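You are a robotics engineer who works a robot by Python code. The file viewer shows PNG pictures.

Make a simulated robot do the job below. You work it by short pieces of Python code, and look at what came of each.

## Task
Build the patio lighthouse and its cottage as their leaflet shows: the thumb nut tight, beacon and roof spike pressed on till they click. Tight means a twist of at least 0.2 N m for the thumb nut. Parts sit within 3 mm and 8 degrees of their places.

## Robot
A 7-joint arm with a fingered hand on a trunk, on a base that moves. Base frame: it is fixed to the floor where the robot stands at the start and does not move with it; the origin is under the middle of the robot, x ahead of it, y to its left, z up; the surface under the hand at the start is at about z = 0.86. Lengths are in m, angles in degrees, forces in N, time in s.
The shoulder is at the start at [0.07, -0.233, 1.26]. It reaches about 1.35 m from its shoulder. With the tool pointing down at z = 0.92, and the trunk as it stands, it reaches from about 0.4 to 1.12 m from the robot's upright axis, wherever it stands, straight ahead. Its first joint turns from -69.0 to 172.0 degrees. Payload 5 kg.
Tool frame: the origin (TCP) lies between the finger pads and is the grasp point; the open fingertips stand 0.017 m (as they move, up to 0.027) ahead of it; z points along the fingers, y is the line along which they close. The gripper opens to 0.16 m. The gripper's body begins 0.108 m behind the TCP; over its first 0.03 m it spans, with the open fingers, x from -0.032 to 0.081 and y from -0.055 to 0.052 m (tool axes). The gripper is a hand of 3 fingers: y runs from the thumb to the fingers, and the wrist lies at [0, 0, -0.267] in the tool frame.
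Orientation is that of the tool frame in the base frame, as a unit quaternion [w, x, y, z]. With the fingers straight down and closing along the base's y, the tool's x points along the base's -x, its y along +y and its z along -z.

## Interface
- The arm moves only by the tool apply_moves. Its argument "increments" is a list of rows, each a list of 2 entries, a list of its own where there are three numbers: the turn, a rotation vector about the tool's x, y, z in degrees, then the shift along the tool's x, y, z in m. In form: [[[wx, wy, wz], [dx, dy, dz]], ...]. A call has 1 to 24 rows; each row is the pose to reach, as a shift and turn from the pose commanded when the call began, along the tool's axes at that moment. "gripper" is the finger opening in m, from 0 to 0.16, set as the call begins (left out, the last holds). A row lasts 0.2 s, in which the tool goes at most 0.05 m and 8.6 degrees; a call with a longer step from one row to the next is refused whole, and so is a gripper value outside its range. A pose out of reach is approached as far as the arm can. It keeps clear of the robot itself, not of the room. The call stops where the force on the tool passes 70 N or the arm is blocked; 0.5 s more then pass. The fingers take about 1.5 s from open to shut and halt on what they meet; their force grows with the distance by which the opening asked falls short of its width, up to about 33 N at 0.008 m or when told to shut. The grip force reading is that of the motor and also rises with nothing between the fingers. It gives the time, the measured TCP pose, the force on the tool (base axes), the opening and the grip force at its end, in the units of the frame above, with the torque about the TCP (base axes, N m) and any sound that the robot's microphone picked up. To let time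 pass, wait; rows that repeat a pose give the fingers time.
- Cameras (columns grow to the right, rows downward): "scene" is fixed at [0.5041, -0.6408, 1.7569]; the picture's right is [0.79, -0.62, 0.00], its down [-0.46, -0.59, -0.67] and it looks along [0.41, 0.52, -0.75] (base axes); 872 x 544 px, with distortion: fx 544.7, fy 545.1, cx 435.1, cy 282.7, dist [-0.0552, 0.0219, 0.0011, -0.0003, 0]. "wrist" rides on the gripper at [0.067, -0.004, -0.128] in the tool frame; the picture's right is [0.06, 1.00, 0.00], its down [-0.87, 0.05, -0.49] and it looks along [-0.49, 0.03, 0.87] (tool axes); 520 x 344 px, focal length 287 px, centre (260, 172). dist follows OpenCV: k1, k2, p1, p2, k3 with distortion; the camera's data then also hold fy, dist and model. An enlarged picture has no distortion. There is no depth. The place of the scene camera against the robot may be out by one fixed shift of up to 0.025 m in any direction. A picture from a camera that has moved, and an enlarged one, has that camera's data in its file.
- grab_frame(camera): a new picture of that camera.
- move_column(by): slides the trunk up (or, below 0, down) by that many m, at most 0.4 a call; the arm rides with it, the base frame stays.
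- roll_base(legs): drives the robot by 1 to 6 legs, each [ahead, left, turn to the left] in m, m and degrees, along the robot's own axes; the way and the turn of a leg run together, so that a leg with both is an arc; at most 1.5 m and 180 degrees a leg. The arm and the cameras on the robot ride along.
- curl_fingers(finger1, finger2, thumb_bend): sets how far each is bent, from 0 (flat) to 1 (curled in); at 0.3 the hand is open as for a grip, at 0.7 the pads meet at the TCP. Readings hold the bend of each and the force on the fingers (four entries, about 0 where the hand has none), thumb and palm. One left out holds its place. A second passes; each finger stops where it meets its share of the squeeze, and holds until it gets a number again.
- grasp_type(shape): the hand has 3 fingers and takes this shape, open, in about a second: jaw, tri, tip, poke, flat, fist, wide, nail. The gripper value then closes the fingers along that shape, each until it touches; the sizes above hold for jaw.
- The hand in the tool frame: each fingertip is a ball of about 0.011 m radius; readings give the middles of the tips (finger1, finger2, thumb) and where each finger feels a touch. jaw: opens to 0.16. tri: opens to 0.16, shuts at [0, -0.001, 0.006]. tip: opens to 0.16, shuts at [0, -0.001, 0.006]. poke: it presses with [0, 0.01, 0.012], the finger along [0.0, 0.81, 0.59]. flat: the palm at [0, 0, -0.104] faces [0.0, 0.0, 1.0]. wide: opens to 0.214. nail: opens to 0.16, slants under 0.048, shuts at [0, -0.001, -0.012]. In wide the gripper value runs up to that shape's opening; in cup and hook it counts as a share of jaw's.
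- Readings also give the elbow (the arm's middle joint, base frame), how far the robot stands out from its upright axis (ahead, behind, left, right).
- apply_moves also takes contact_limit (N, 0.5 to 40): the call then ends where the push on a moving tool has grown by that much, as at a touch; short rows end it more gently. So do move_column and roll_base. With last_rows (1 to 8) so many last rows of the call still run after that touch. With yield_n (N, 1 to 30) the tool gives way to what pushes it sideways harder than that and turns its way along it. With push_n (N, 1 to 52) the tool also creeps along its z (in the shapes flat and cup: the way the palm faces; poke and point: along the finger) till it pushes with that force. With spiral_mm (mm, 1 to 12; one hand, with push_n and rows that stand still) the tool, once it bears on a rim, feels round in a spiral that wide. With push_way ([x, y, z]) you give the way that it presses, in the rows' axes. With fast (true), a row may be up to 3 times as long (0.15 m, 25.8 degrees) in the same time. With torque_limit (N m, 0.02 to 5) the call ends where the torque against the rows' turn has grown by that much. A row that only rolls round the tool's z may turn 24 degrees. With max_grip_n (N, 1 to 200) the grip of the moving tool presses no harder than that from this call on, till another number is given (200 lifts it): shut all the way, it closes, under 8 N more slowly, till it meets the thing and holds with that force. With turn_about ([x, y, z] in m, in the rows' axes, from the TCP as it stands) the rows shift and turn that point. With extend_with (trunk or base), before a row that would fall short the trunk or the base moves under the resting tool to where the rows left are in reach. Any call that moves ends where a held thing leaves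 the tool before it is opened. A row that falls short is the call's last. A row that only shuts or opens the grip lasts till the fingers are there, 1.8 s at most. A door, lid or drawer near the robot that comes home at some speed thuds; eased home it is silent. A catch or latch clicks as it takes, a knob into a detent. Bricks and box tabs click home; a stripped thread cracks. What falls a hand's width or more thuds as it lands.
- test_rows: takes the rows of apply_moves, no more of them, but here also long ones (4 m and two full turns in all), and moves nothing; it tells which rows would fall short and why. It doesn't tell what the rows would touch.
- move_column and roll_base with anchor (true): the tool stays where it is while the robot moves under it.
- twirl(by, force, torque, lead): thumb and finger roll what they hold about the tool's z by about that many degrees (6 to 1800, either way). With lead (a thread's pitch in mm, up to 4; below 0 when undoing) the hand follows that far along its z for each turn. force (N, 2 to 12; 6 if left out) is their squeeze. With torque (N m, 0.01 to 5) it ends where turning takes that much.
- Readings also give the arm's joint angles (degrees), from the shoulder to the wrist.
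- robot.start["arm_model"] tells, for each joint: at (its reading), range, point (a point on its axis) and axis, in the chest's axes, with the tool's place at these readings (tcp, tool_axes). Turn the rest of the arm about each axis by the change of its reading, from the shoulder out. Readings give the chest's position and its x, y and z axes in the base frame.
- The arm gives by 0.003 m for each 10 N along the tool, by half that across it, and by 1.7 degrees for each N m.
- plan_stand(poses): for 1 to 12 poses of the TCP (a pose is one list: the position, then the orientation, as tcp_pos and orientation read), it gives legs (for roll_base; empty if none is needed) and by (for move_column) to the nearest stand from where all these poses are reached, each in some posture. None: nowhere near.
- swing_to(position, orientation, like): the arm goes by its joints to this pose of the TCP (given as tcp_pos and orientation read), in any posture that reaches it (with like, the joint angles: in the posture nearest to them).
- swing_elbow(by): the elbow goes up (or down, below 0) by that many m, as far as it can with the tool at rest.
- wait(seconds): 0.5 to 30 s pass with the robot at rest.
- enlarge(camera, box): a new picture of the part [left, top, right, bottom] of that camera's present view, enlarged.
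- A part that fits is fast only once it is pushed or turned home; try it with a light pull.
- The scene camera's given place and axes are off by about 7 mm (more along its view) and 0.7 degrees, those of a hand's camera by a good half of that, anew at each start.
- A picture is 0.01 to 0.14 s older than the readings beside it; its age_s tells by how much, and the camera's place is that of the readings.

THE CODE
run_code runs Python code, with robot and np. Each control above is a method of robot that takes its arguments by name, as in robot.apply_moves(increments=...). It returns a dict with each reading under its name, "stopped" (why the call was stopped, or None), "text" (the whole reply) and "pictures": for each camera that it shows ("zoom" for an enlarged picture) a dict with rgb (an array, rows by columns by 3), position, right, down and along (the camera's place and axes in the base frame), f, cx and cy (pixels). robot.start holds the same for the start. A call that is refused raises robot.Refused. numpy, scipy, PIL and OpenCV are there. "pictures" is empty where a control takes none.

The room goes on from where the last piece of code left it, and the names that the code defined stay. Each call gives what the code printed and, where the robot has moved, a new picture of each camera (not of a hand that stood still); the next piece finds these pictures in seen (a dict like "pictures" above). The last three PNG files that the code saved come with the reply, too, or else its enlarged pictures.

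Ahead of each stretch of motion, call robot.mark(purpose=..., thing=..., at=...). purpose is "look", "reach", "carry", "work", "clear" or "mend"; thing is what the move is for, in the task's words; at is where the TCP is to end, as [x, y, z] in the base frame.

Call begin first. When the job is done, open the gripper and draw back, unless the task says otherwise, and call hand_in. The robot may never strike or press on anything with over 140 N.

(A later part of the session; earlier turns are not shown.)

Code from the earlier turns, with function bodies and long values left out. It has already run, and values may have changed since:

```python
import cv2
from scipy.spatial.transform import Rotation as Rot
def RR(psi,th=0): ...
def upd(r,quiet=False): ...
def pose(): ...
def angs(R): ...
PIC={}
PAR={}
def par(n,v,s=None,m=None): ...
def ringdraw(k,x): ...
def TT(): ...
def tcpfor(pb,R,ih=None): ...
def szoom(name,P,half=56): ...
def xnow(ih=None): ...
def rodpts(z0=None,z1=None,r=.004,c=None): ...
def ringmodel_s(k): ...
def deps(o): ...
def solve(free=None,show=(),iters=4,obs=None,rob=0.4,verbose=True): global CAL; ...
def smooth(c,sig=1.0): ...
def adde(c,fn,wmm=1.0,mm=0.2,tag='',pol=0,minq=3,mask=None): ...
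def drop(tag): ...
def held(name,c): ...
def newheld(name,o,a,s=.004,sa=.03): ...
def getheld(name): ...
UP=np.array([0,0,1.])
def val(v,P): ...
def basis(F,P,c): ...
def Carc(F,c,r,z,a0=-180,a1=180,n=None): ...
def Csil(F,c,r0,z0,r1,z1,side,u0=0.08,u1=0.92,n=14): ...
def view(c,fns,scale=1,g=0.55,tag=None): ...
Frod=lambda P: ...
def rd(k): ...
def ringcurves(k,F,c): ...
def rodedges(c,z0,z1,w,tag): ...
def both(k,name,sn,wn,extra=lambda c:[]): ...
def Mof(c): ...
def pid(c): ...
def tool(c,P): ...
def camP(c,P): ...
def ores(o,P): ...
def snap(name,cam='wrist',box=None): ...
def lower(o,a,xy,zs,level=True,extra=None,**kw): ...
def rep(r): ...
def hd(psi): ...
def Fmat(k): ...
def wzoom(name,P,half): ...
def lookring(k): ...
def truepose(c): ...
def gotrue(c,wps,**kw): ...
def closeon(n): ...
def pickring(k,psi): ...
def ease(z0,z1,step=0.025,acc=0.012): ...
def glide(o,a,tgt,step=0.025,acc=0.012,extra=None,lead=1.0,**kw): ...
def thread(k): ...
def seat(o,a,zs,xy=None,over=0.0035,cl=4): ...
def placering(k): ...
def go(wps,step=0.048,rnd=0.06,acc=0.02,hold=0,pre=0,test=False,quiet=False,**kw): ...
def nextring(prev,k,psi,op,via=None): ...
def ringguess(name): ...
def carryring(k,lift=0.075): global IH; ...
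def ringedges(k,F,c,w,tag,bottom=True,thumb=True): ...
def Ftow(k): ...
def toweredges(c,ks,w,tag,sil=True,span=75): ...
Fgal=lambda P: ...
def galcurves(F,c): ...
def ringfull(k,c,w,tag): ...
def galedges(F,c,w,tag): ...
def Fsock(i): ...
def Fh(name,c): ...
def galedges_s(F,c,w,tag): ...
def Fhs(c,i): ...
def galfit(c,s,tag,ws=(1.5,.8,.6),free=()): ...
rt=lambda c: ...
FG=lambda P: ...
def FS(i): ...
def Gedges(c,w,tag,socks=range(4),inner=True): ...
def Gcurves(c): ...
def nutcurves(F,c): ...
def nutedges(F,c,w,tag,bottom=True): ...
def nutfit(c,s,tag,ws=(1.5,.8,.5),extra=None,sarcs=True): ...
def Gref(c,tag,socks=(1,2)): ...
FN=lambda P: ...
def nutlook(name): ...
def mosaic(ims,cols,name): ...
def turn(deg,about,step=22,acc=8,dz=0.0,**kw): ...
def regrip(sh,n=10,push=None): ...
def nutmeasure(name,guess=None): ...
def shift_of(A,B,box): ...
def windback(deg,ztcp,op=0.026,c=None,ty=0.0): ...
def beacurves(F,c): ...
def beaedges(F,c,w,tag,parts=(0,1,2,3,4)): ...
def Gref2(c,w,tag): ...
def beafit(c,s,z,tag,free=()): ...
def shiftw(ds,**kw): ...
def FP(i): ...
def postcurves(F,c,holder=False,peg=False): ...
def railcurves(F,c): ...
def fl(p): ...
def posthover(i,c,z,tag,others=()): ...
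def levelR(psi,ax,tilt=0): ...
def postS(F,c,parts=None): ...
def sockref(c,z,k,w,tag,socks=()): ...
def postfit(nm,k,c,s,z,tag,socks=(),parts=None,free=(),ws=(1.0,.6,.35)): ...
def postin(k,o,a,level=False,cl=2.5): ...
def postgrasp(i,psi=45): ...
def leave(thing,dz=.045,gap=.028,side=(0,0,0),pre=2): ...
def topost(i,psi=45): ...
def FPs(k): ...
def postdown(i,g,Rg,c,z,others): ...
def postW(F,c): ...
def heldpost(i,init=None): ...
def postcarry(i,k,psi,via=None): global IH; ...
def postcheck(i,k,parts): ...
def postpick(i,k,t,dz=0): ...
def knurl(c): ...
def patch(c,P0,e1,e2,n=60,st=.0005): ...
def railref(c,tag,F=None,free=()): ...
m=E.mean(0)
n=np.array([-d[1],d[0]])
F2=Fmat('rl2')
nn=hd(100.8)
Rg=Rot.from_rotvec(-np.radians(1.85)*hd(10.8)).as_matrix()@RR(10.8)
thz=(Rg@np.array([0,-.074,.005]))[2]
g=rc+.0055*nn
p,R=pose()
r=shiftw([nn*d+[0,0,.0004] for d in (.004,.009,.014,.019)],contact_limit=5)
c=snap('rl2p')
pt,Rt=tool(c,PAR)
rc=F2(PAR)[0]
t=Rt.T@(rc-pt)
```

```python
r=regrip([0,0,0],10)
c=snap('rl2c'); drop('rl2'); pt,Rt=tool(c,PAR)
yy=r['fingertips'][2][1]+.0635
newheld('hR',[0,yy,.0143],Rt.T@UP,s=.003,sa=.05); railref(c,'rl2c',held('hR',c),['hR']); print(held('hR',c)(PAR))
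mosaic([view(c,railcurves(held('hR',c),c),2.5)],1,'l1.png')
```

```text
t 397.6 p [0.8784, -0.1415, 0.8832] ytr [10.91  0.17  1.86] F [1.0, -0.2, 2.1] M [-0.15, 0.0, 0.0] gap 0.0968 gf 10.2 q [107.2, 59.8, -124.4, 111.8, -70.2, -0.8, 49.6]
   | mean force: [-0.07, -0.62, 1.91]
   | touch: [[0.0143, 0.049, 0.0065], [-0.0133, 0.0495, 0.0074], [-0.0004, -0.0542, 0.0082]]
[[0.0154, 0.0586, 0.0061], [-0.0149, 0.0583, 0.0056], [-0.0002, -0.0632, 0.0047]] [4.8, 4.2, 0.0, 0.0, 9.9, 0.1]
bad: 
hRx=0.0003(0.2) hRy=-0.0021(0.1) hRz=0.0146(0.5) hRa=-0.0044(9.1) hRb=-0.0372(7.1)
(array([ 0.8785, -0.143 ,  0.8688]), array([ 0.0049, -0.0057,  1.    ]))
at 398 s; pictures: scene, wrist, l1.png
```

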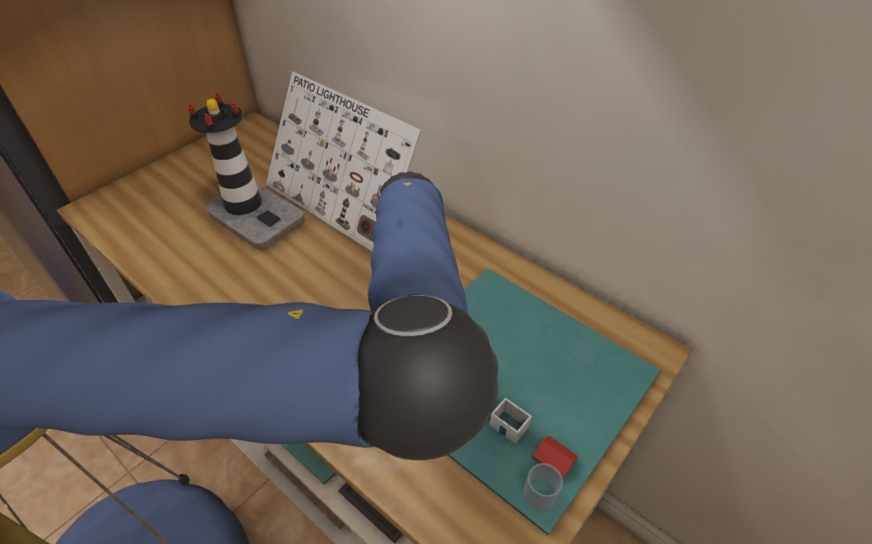

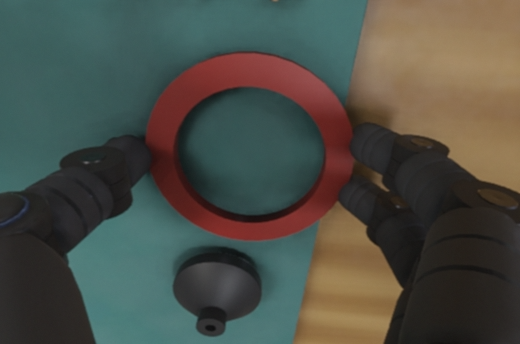

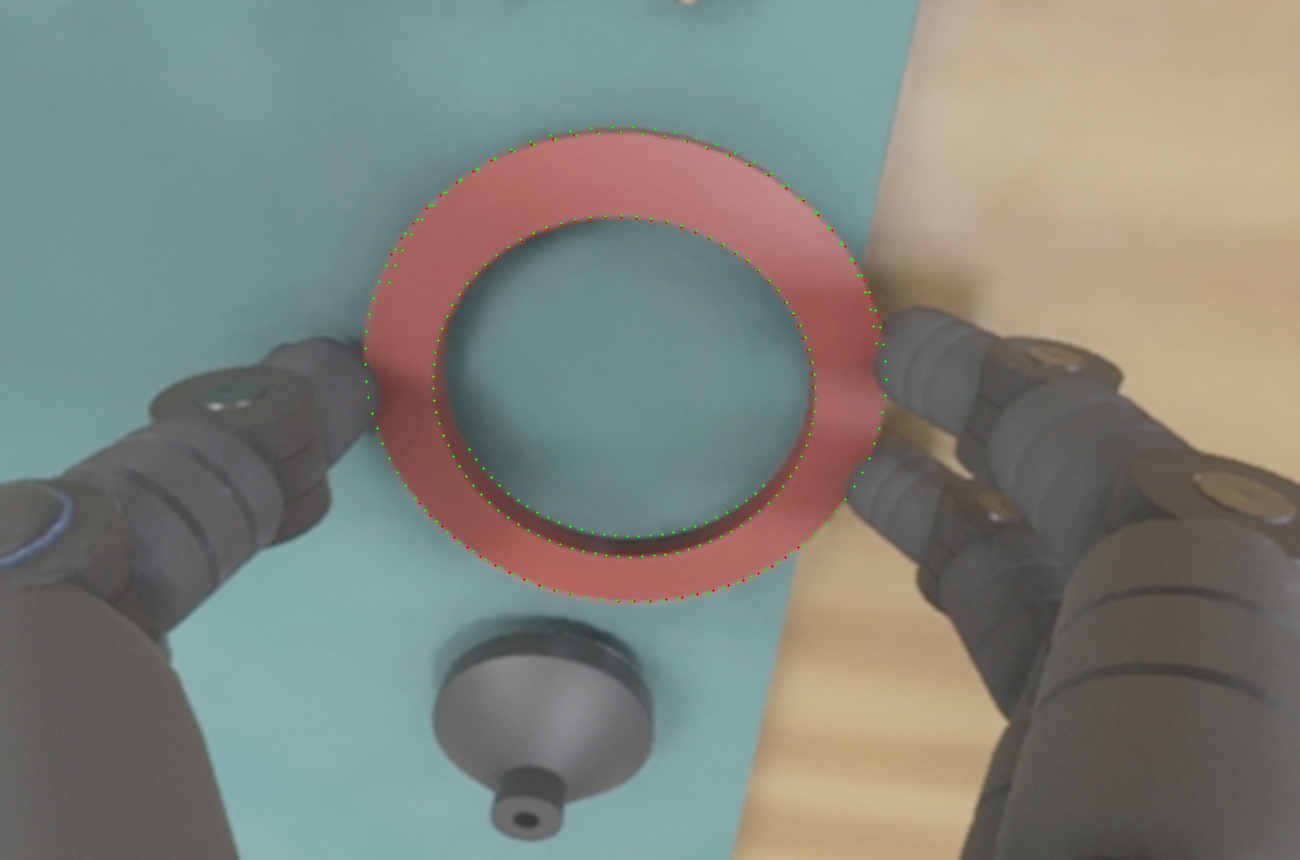

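```python
robot.mark(purpose='carry',thing='red rail ring',at=fl([PAR['Gx'],PAR['Gy'],1.167]))
r=shiftw([[0,0,h] for h in (.002,.005,.008,.010)]); print(r['fingertips'],r['finger forces'])
c=snap('rl3'); drop('rl2c'); railref(c,'rl3',held('hR',c),['hR']); print(held('hR',c)(PAR))
z1=wzoom('rl3z',tool(c,PAR)[0]+tool(c,PAR)[1]@[0,-.055,.008],40)
r=upd(robot.wait(seconds=1.0)); print(r['fingertips'],r['finger forces'])
c=snap('rl4'); drop('rl3'); railref(c,'rl4',held('hR',c),['hR']); print(held('hR',c)(PAR))
z2=wzoom('rl4z',tool(c,PAR)[0]+tool(c,PAR)[1]@[0,-.055,.008],40)
mosaic([view(z1,[],1.6),view(z2,[],1.6)],2,'l1.png')
```

```text
t 398.8 p [0.8776, -0.1405, 0.8927] ytr [10.91  0.19  1.63] F [-0.5, -0.4, 0.1] M [0.0, 0.0, 0.03] gap 0.0835 gf 9.1 q [107.8, 60.1, -124.0, 112.1, -70.9, -0.2, 49.7]
   | touch: [[0.013, 0.0424, 0.0072], [-0.0136, 0.0434, 0.0071], [-0.0017, -0.062, 0.0173]]
[[0.016, 0.0501, 0.0061], [-0.0146, 0.0506, 0.0054], [-0.0007, -0.0564, 0.0042]] [4.6, 4.6, 0.0, 0.0, 9.8, 0.0]
bad: 
hRx=-0.0003(0.4) hRy=-0.0020(0.3) hRz=0.0151(1.0) hRa=-0.0303(16.3) hRb=0.0047(12.7)
(array([ 0.8788, -0.1429,  0.8781]), array([0.0214, 0.0357, 0.9991]))
t 399.8 p [0.8775, -0.1406, 0.8928] ytr [10.91  0.19  1.63] F [-0.1, 0.1, -0.8] M [0.01, 0.01, -0.01] gap 0.0834 gf 9.7 q [107.8, 60.1, -124.0, 112.1, -70.9, -0.1, 49.7]
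   | mean force: [0.2, -0.2, -0.42]
   | touch: [[0.0122, 0.0421, 0.0066], [-0.014, 0.0426, 0.007], [-0.0013, -0.0617, 0.0165]]
[[0.016, 0.0501, 0.0061], [-0.0146, 0.0506, 0.0054], [-0.0007, -0.0564, 0.0042]] [4.8, 4.5, 0.0, 0.0, 9.8, 0.1]
bad: rl40:0.42 rl42:0.44
hRx=-0.0011(0.6) hRy=-0.0026(0.5) hRz=0.0172(1.3) hRa=-0.0262(18.6) hRb=0.0402(13.6)
(array([ 0.8797, -0.1435,  0.8761]), array([0.0109, 0.0695, 0.9975]))
at 400 s; pictures: scene, wrist, l1.png
```

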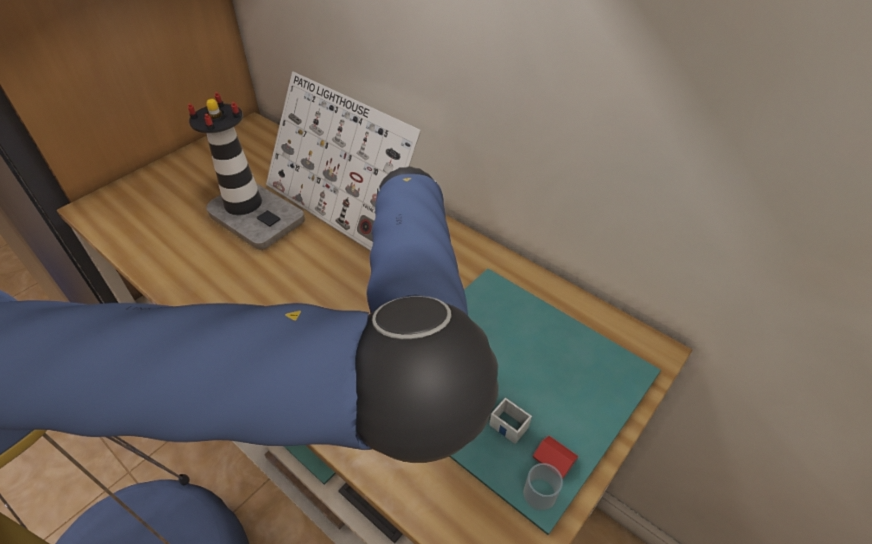

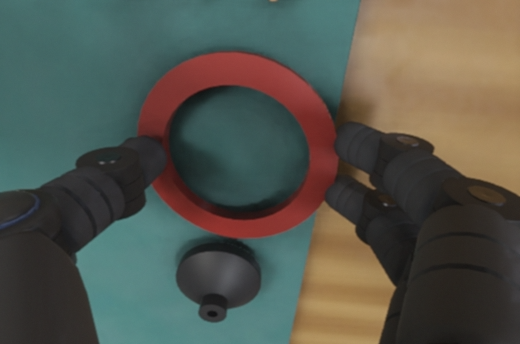

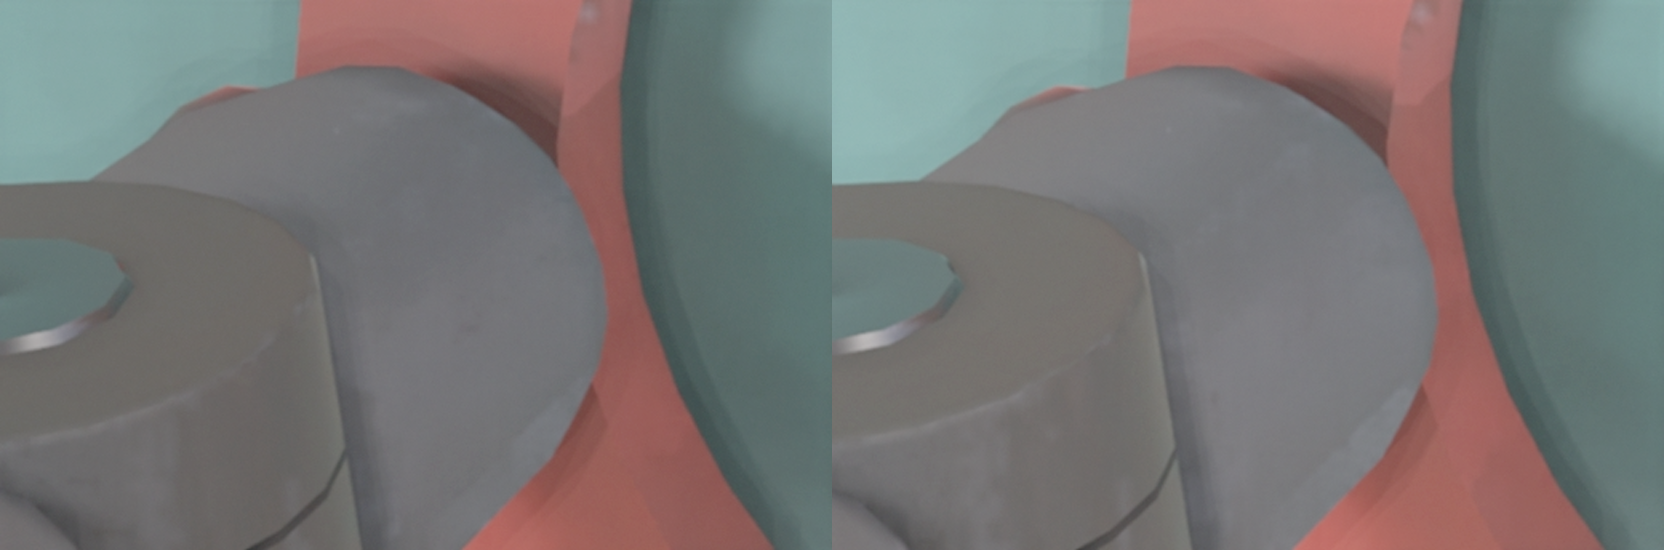

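```python
drop('rl4'); drop('rl3'); newheld('hR',[0,-.0088,.018],[0,.09,-1],s=.005,sa=.1)
pt,Rt=tool(c,PAR)
zA=wzoom('rl4a',pt+Rt@[0,-.009,.012],125)
def railW(F,c): return [Carc(F,c,'railr','railh',-180,60,n=50),Carc(F,c,'railR','railh',130,225,n=24),Carc(F,c,'railR','railh',-60,60,n=30),Carc(F,c,'railr',0,140,220,n=20)]
for w in (3,1.5,.8,.4):
    drop('rl4')
    for j,f in enumerate(railW(held('hR',zA),zA)): adde(zA,f,w if j<3 else min(w,1),tag='rl4%d'%j,mm=.15)
    solve(free=['hR'],show=['hR'] if w<.5 else (),verbose=w<.5)
oh,ah=getheld('hR'); print(held('hR',c)(PAR))
for nm,tp in zip(('f1','f2','th'),r['touch']):
    d=np.array(tp)-oh; print(nm,'height on ring (0..7.9): %.1f  radius %.1f'%(d@ah*1e3,np.linalg.norm(d-ah*(d@ah))*1e3))
for nm,tp in zip(('f1','f2','th'),r['fingertips']):
    d=np.array(tp)-oh; print(nm,'ball height %.1f  radius %.1f'%(d@ah*1e3,np.linalg.norm(d-ah*(d@ah))*1e3))
o_,a_=held('hR',c)(PAR); print('lowest point above mat',o_[2]-PAR['railR']*np.sqrt(1-a_[2]**2)-PAR['zm'])
A=PIC['rl3z']['rgb'].astype(float); B=PIC['rl4z']['rgb'].astype(float)
print('shift',cv2.phaseCorrelate((A[...,0]-A[...,1])[:,330:],(B[...,0]-B[...,1])[:,330:],cv2.createHanningWindow((190,344),cv2.CV_64F)))
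mosaic([view(zA,railW(held('hR',zA),zA),2.5)],1,'l1.png')
```

```text
bad: 
hRx=-0.0005(0.2) hRy=-0.0091(0.1) hRz=0.0177(0.6) hRa=0.0023(8.7) hRb=-0.1138(8.3)
(array([ 0.8803, -0.15  ,  0.8757]), array([ 0.0122, -0.0871,  0.9961]))
f1 height on ring (0..7.9): 5.2  radius 53.7
f2 height on ring (0..7.9): 4.7  radius 54.3
th height on ring (0..7.9): 7.2  radius 52.1
f1 ball height 4.8  radius 62.4
f2 ball height 5.4  radius 62.3
th ball height 18.8  radius 45.4
lowest point above mat 0.0021895807928022926
shift ((-1.1426967938981676, 0.20721646409540995), 0.7490772274203443)
at 400 s; pictures: l1.png
```

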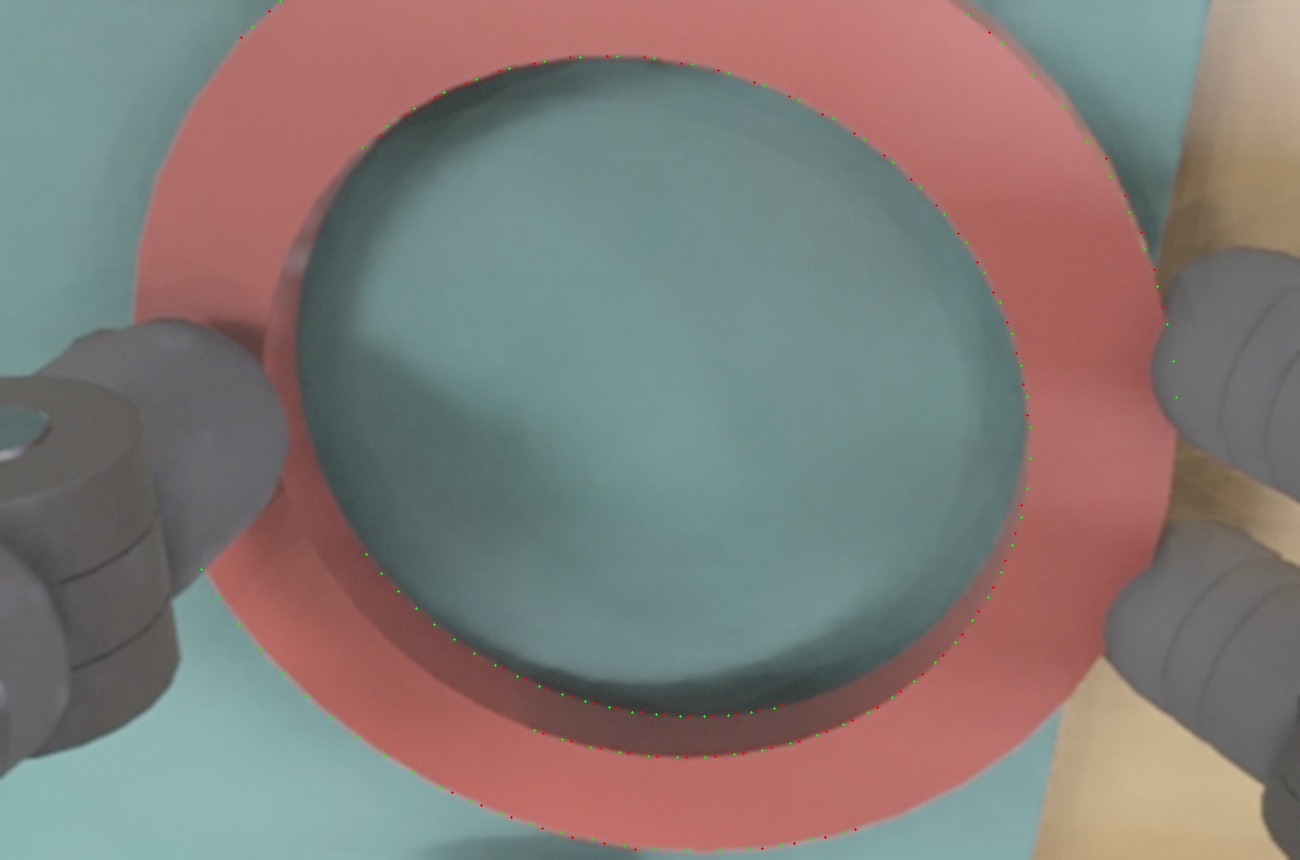

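```python
IH=getheld('hR'); Rp=levelR(10,IH[1]); print(angs(Rp))
p,R=pose(); old=np.r_[IH[0],IH[1]]
r=go([(p+[0,0.005,.022],None),((0.855,0.12,0.935),Rp)],step=.04,acc=.012,rnd=.02); print(r['fingertips'],r['finger forces'])
c=snap('rl5'); pt,Rt=tool(c,PAR); zA=wzoom('rl5a',pt+Rt@[0,-.009,.012],125); z3=wzoom('rl5z',pt+Rt@[0,-.055,.008],40)
def railfit(zA,tag):
    for w in (1.5,.8,.4):
        drop('rl4'); drop('rl5'); drop(tag)
        for j,f in enumerate(railW(held('hR',zA),zA)): adde(zA,f,w if j<3 else min(w,1),tag=tag+'%d'%j,mm=.15)
        solve(free=['hR'],show=['hR'] if w<.5 else (),verbose=w<.5)
railfit(zA,'rl5')
s=szoom('rl5s',pt+Rt@[0,-.055,.015],22)
mosaic([view(PIC['rl4z'],[],1.6),view(z3,[],1.6),view(s,[]),view(zA,railW(held('hR',zA),zA),1.6)],2,'l1.png')
```

```text
[10.01 -0.13  6.54]
t 402.4 p [0.857, 0.1194, 0.9337] ytr [10.01 -0.33  6.41] F [-1.1, -0.7, -0.4] M [0.0, 0.0, -0.01] gap 0.0834 gf 10.1 q [107.9, 32.1, -120.1, 112.9, -72.1, 5.1, 78.4]
   | touch: [[0.0129, 0.0427, 0.0067], [-0.0135, 0.0428, 0.0074], [-0.0021, -0.0615, 0.0164]]
[[0.016, 0.0501, 0.0061], [-0.0146, 0.0506, 0.0054], [-0.0007, -0.0564, 0.0042]] [4.7, 4.6, 0.0, 0.0, 9.8, 0.0]
bad: 
hRx=-0.0008(0.2) hRy=-0.0090(0.1) hRz=0.0182(0.5) hRa=0.0116(7.9) hRb=-0.1196(5.8)
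at 402 s; pictures: scene, wrist, l1.png
```

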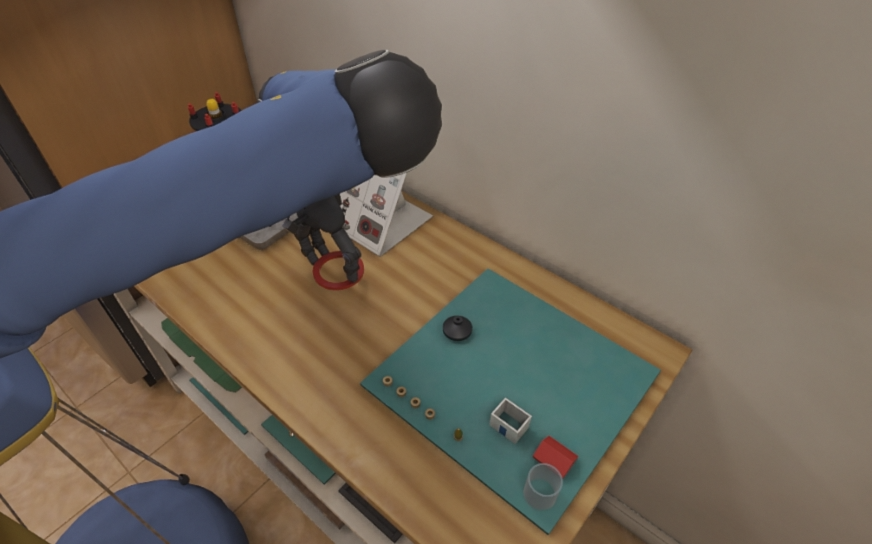

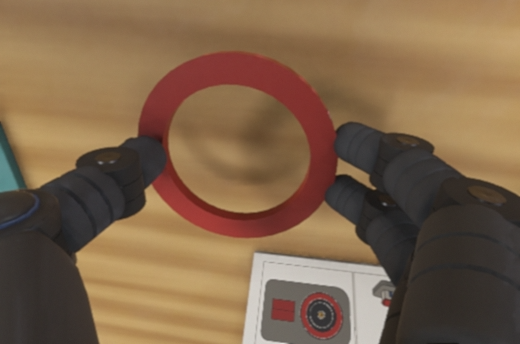

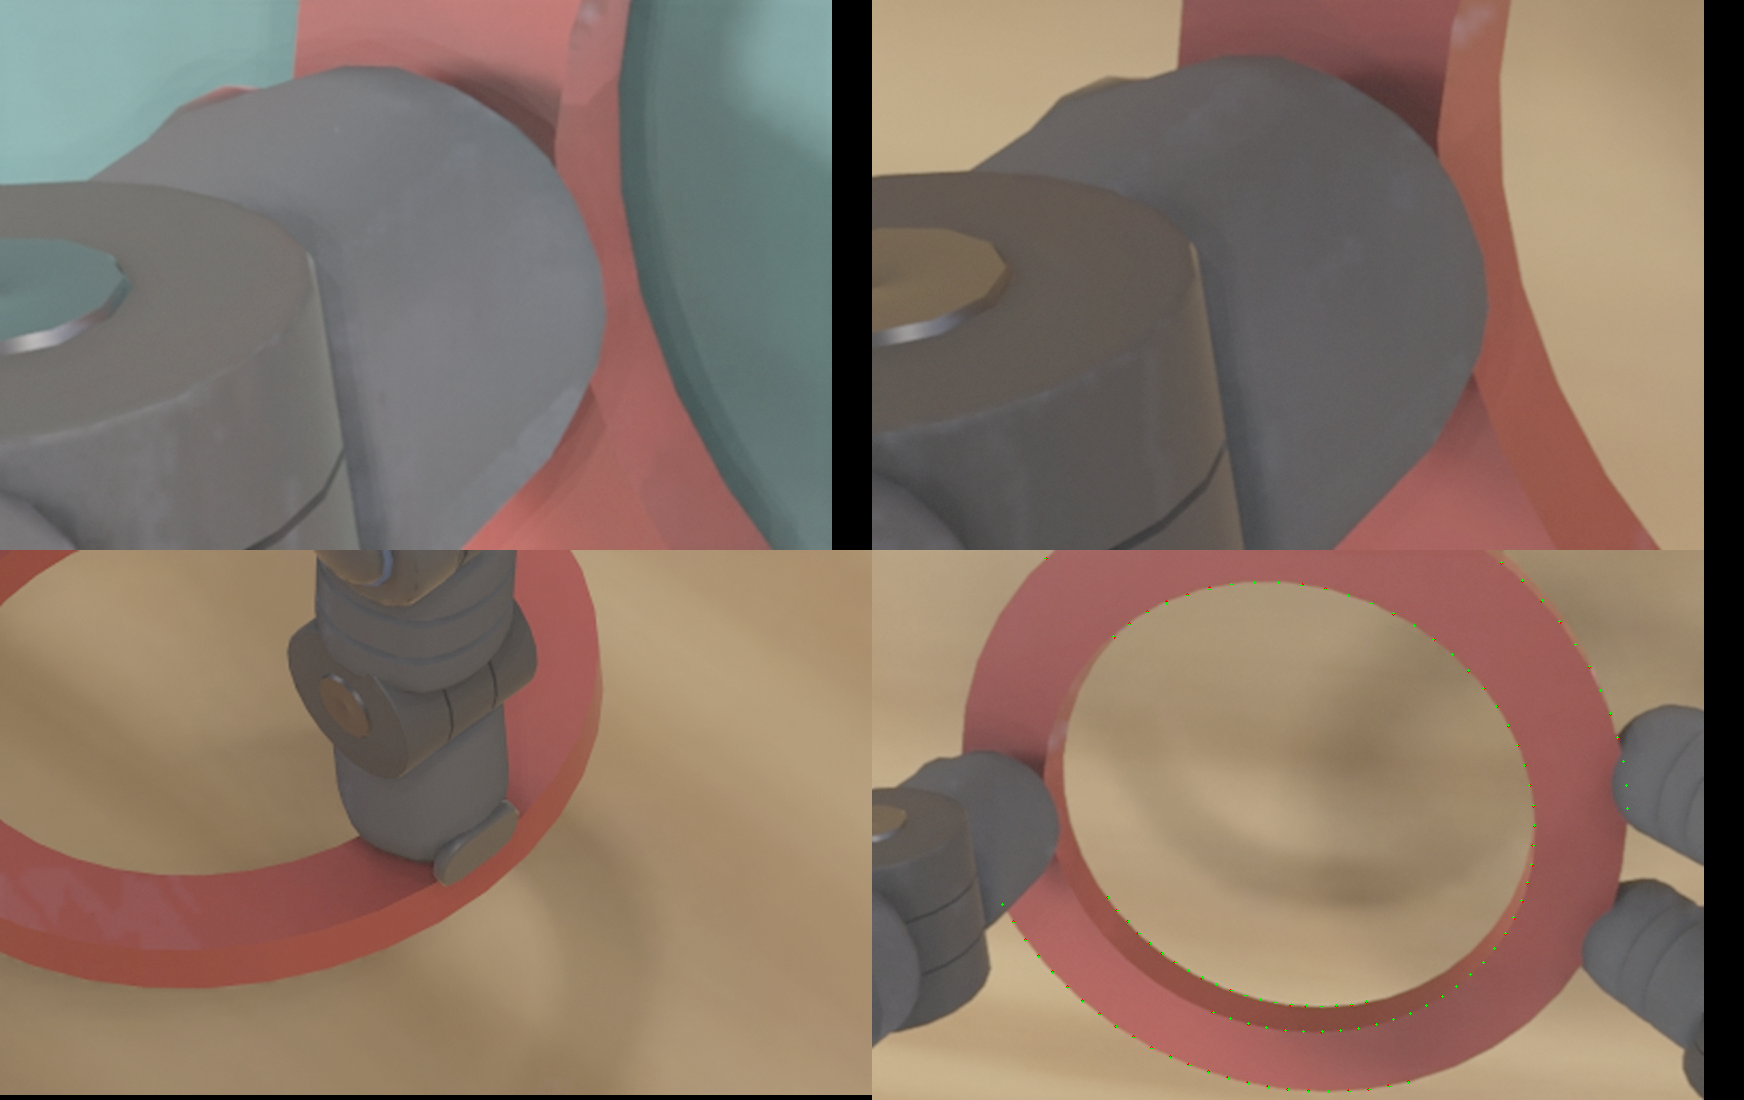

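```python
IH=getheld('hR'); Rp=levelR(10,IH[1]); GC=np.array([PAR['Gx'],PAR['Gy'],0])
zpin=PAR['Gz']+.010+PAR['piH']; zsh=PAR['Gz']+.010+PAR['poh']; print(zpin,zsh)
h=tcpfor(GC+[0,0,zpin+.005],Rp)
r=go([((0.835,0.29,1.222),None),((h[0],h[1],1.222),Rp),(h,Rp,.02)],step=.042,acc=.012,rnd=.05); print(r['fingertips'],r['finger forces'])
c=snap('rl6'); pt,Rt=tool(c,PAR); zA=wzoom('rl6a',pt+Rt@[0,-.009,.016],140); s=szoom('rl6s',GC+[0,0,1.152],42)
railfit(zA,'rl6')
allposts=lambda c:sum([postcurves(FPs(i),c) for i in range(4)],[])
mosaic([view(s,railcurves(held('hR',s),s)+allposts(s)+galcurves(FG,s)[:2]),view(zA,railW(held('hR',zA),zA)+[Carc(FG,zA,'gir','gih'),Carc(FG,zA,'gii','gih')]+beacurves(lambda P:(np.array([P['Tx'],P['Ty'],1.138]),UP),zA)[3:4],1.6)],2,'l1.png')
print(held('hR',c)(PAR),GC)
```

```text
1.1578817454373502 1.1520456798727892
t 406.3 p [0.8104, 0.5059, 1.1787] ytr [ 9.92 -0.41  7.33] F [-0.5, 1.0, -0.1] M [0.02, -0.01, -0.02] gap 0.0832 gf 10.4 q [127.5, -7.1, -116.8, 85.3, -70.5, 39.9, 88.7]
   | touch: [[0.0127, 0.0417, 0.0069], [-0.0139, 0.0429, 0.0065], [-0.0015, -0.0629, 0.0167]]
[[0.016, 0.0501, 0.0061], [-0.0146, 0.0506, 0.0054], [-0.0007, -0.0564, 0.0042]] [4.6, 4.6, 0.0, 0.0, 9.8, 0.0]
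bad: 
hRx=-0.0009(0.2) hRy=-0.0090(0.1) hRz=0.0180(0.5) hRa=0.0057(7.5) hRb=-0.1224(5.4)
(array([0.813 , 0.4954, 1.1621]), array([0.0038, 0.0044, 1.    ])) [0.8113 0.4927 0.    ]
at 406 s; pictures: scene, wrist, l1.png
```

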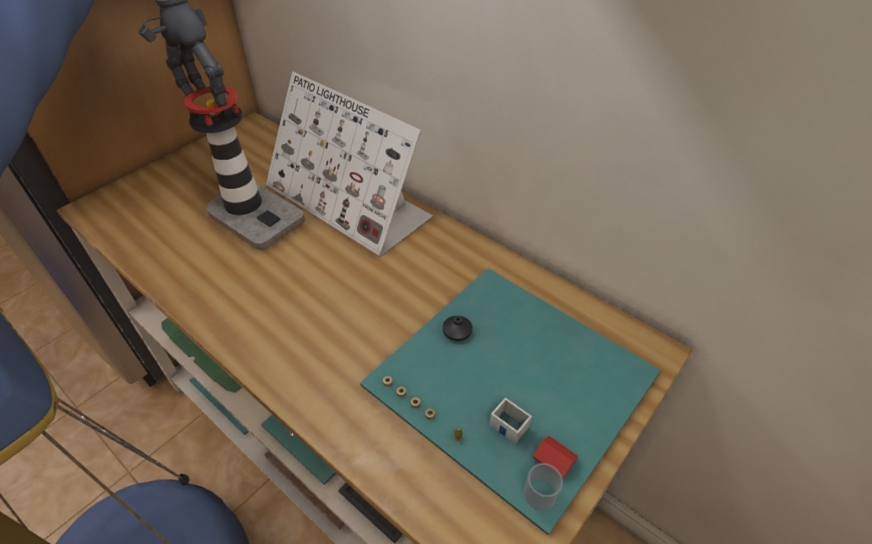

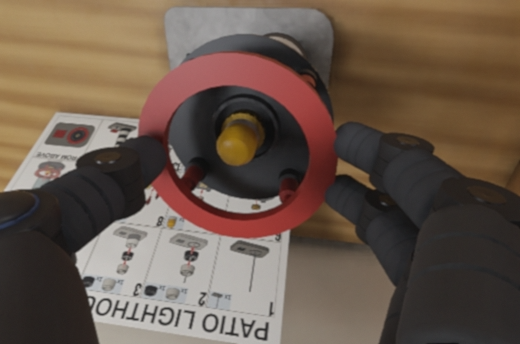

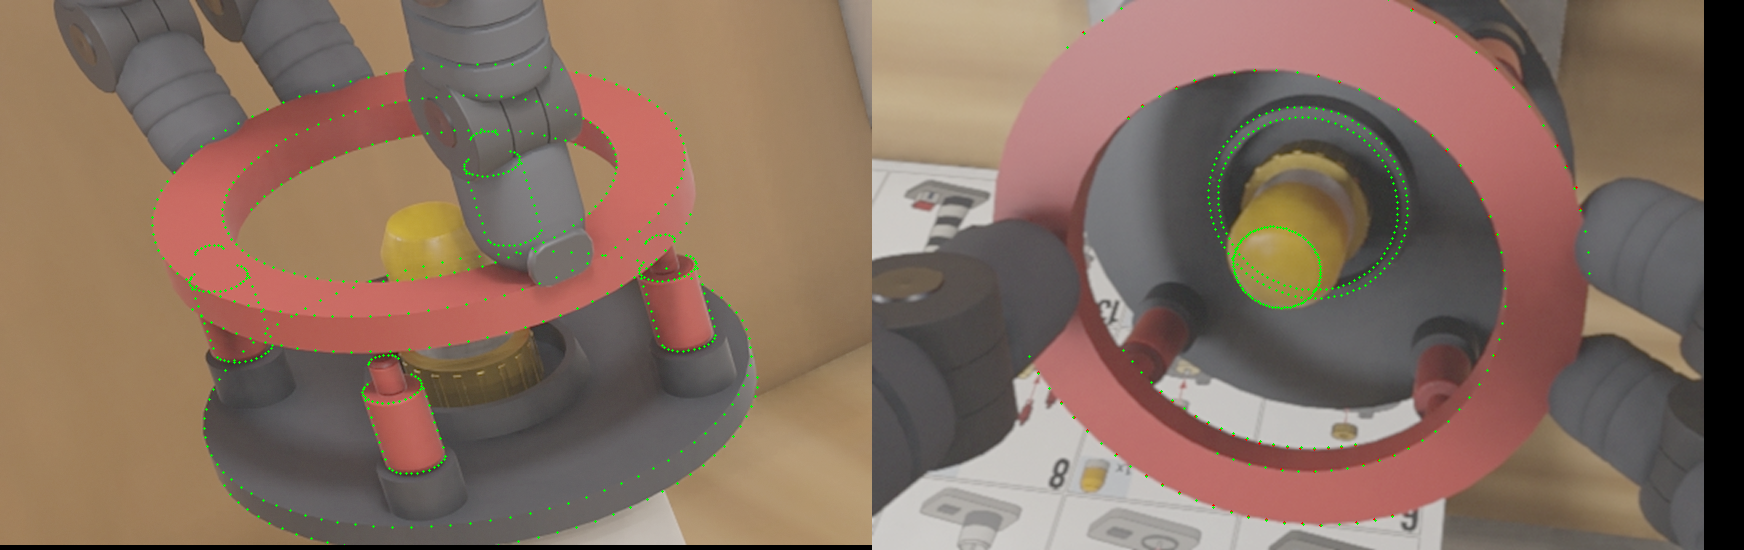

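```python
FB=lambda P:(np.array([P['Tx'],P['Ty'],1.138]),UP)
def railS(F,c): return [Carc(F,c,'railR',0,-80,5,n=24),Carc(F,c,'railR','railh',75,150,n=20),Carc(F,c,'railR','railh',-130,-80,n=14),Carc(F,c,'railr','railh',-110,-15,n=20),Carc(F,c,'railr',0,-175,-125,n=14),Carc(F,c,'railr','railh',60,130,n=14)]
def railhover(c,s,zA,tag):
    for w in (1.2,.7,.4):
        for t_ in ('rl4','rl5','rl6','rl7','rl8'): drop(t_)
        for j,f in enumerate(railW(held('hR',zA),zA)): adde(zA,f,min(w,1),tag=tag+'w%d'%j,mm=.15)
        for j,f in enumerate(railS(held('hR',s),s)): adde(s,f,w,tag=tag+'s%d'%j,mm=.15,minq=2)
        for j,f in enumerate([Carc(FG,zA,'galr',0,140,220),Carc(FB,zA,'beaR','beaH',120,240,n=14),Carc(FN,zA,'nutr','nuth',-80,80,n=20),Carc(FG,zA,'gii','gih',-120,120,n=30)]): adde(zA,f,w,tag=tag+'g%d'%j,minq=1.5)
        solve(free=['hR',pid(c)],show=['hR',pid(c)] if w<.5 else (),verbose=w<.5)
    o,a=held('hR',c)(PAR); print(o,a,'offset',(o-GC)[:2]*1e3,'above pins',(o[2]-zpin)*1e3)
    mosaic([view(s,railS(held('hR',s),s)),view(zA,railW(held('hR',zA),zA)+[Carc(FG,zA,'galr',0,140,220),Carc(FB,zA,'beaR','beaH',120,240,n=14),Carc(FN,zA,'nutr','nuth',-80,80,n=20),Carc(FG,zA,'gii','gih',-120,120,n=30)],1.6)],2,'l1.png'); return o,a
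o,a=railhover(c,s,zA,'rl6')
```

```text
bad: 
hRx=-0.0009(0.1) hRy=-0.0090(0.1) hRz=0.0181(0.2) hRa=0.0075(1.9) hRb=-0.1225(1.9) q104_0=-0.0000(0.1) q104_1=-0.0006(0.1) q104_2=0.0002(0.2) q104_3=-0.0003(1.2) q104_4=-0.0009(1.1) q104_5=0.0000(1.2)
[0.813  0.4948 1.1623] [0.0012 0.0044 1.    ] offset [1.7128 2.1192] above pins 4.408883246774575
at 406 s; pictures: l1.png
```

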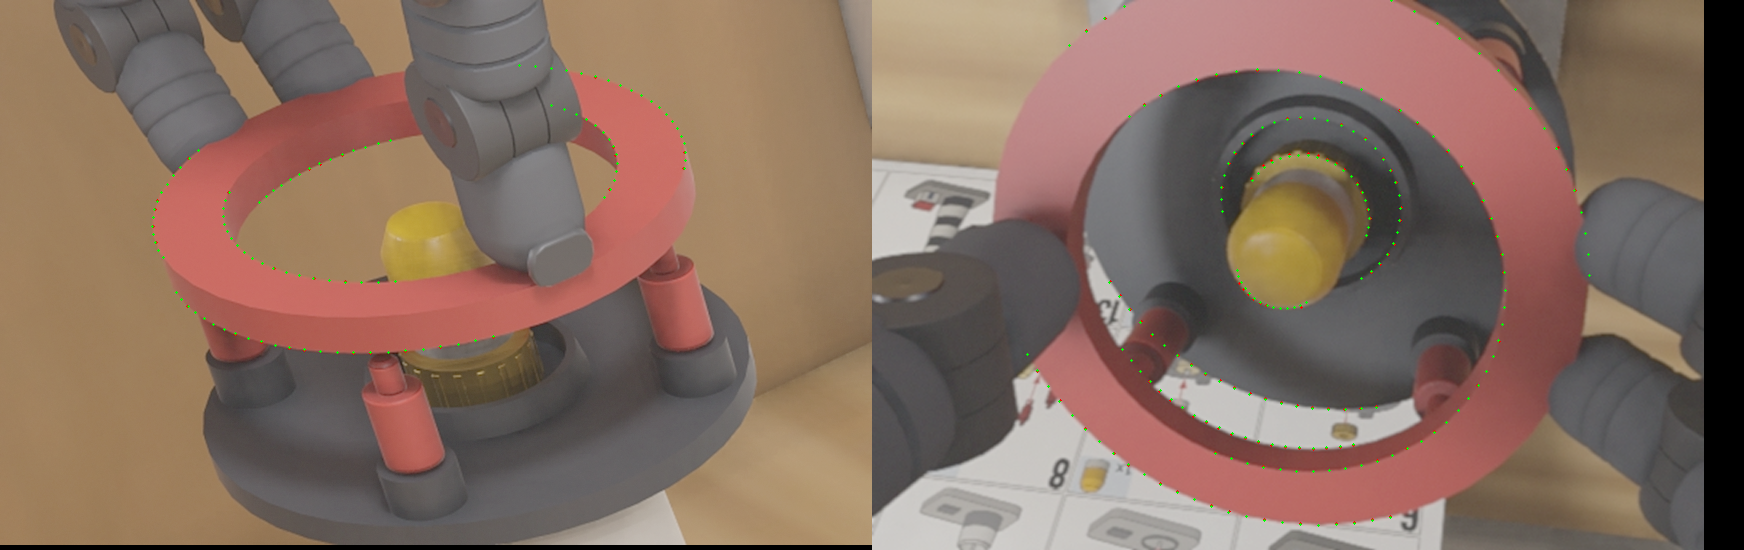

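```python
z0=pose()[0][2]
r=lower(o,a,GC[:2],[o[2]-.0012,o[2]-.0025,zpin,zpin-.0015,zpin-.003,zpin-.0045,zpin-.006,zpin-.0075,zpin-.0085],level=False,contact_limit=2.5)
print('bottom rel. pin tops %.1f, rel. shoulders %.1f'%((o[2]+pose()[0][2]-z0-zpin)*1e3,(o[2]+pose()[0][2]-z0-zsh)*1e3),r['finger forces'])
c=snap('rl7'); pt,Rt=tool(c,PAR); zA=wzoom('rl7a',pt+Rt@[0,-.009,.016],140); s=szoom('rl7s',GC+[0,0,1.152],42)
o,a=railhover(c,s,zA,'rl7')
mosaic([view(s,allposts(s))],1,'l2.png')
```

```text
t 408.2 p [0.8078, 0.5043, 1.1715] ytr [10.02 -0.17  7.24] F [0.4, 0.2, 1.2] M [-0.02, -0.02, -0.02] gap 0.0832 gf 10.1 q [127.2, -6.8, -117.0, 86.2, -69.7, 39.2, 89.6]
   | touch: [[0.0132, 0.0425, 0.0074], [-0.0145, 0.0418, 0.0076], [-0.0018, -0.0622, 0.0179]]
   | stopped in row 7: the force on the tool changed by as much as was asked; the commanded pose now lies on the row's line, as far along as the tool got
bottom rel. pin tops -2.8, rel. shoulders 3.0 [4.6, 4.5, 0.0, 0.0, 10.0, 0.0]
bad: 
hRx=-0.0009(0.1) hRy=-0.0093(0.1) hRz=0.0179(0.2) hRa=0.0057(1.9) hRb=-0.1245(1.9) q105_0=0.0005(0.1) q105_1=-0.0006(0.1) q105_2=-0.0000(0.2) q105_3=-0.0002(1.2) q105_4=-0.0004(1.1) q105_5=0.0000(1.2)
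[0.8112 0.4927 1.155 ] [-0.0002  0.0007  1.    ] offset [-0.0812  0.001 ] above pins -2.9246980207764395
at 408 s; pictures: scene, wrist, l1.png, l2.png
```

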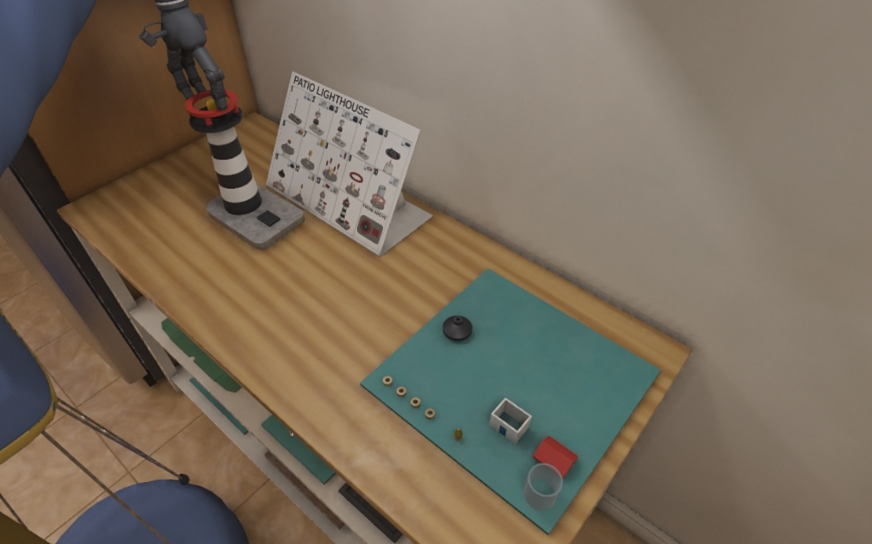

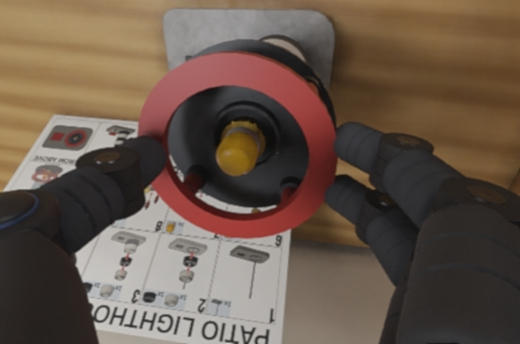

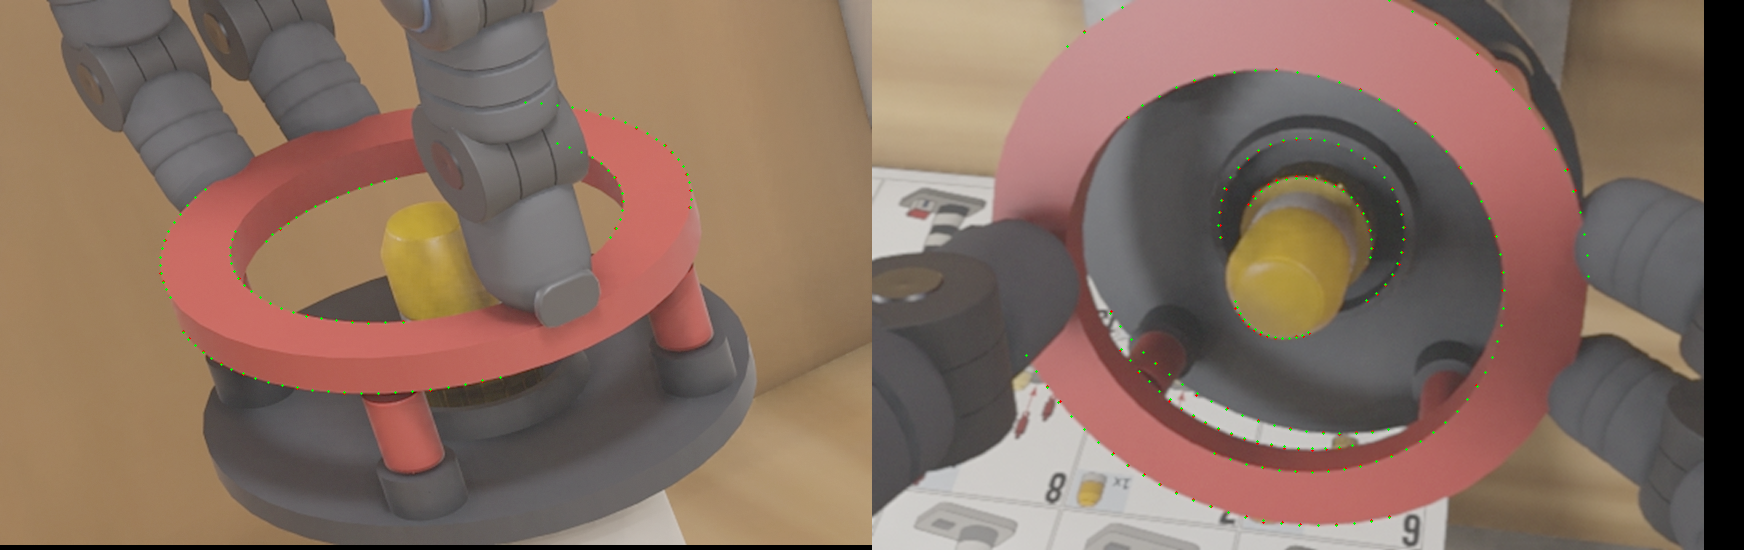

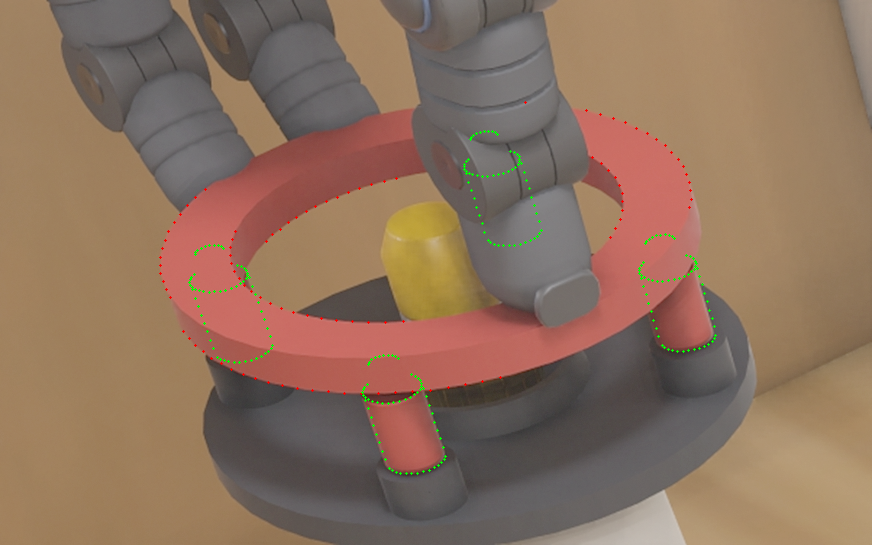

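```python
p,R=pose(); robot.mark(purpose='work',thing='red rail ring',at=fl(p))
r=shiftw([[0,0,-.001],[0,0,-.0018],[0,0,-.0018]]); print(r['finger forces'])
c=snap('rl8'); pt,Rt=tool(c,PAR); zA=wzoom('rl8a',pt+Rt@[0,-.009,.016],140); s=szoom('rl8s',GC+[0,0,1.152],42)
o,a=railhover(c,s,zA,'rl8')
```

```text
t 408.9 p [0.8082, 0.5044, 1.1712] ytr [10.02 -0.18  7.35] F [-0.2, -1.1, 3.0] M [-0.07, -0.01, 0.01] gap 0.0832 gf 9.9 q [127.2, -6.9, -117.1, 86.1, -69.7, 39.2, 89.5]
   | touch: [[0.013, 0.0417, 0.0067], [-0.0141, 0.0423, 0.0067], [-0.0025, -0.0617, 0.0168]]
[4.7, 4.5, 0.0, 0.0, 10.1, 0.1]
bad: 
hRx=-0.0008(0.1) hRy=-0.0093(0.1) hRz=0.0177(0.2) hRa=0.0059(1.9) hRb=-0.1259(1.9) q106_0=0.0003(0.1) q106_1=-0.0006(0.1) q106_2=0.0001(0.2) q106_3=-0.0002(1.2) q106_4=-0.0006(1.1) q106_5=0.0000(1.2)
[0.8113 0.4927 1.1549] [-0.0007  0.0005  1.    ] offset [0.0651 0.0364] above pins -2.935224169391182
at 409 s; pictures: scene, wrist, l1.png
```

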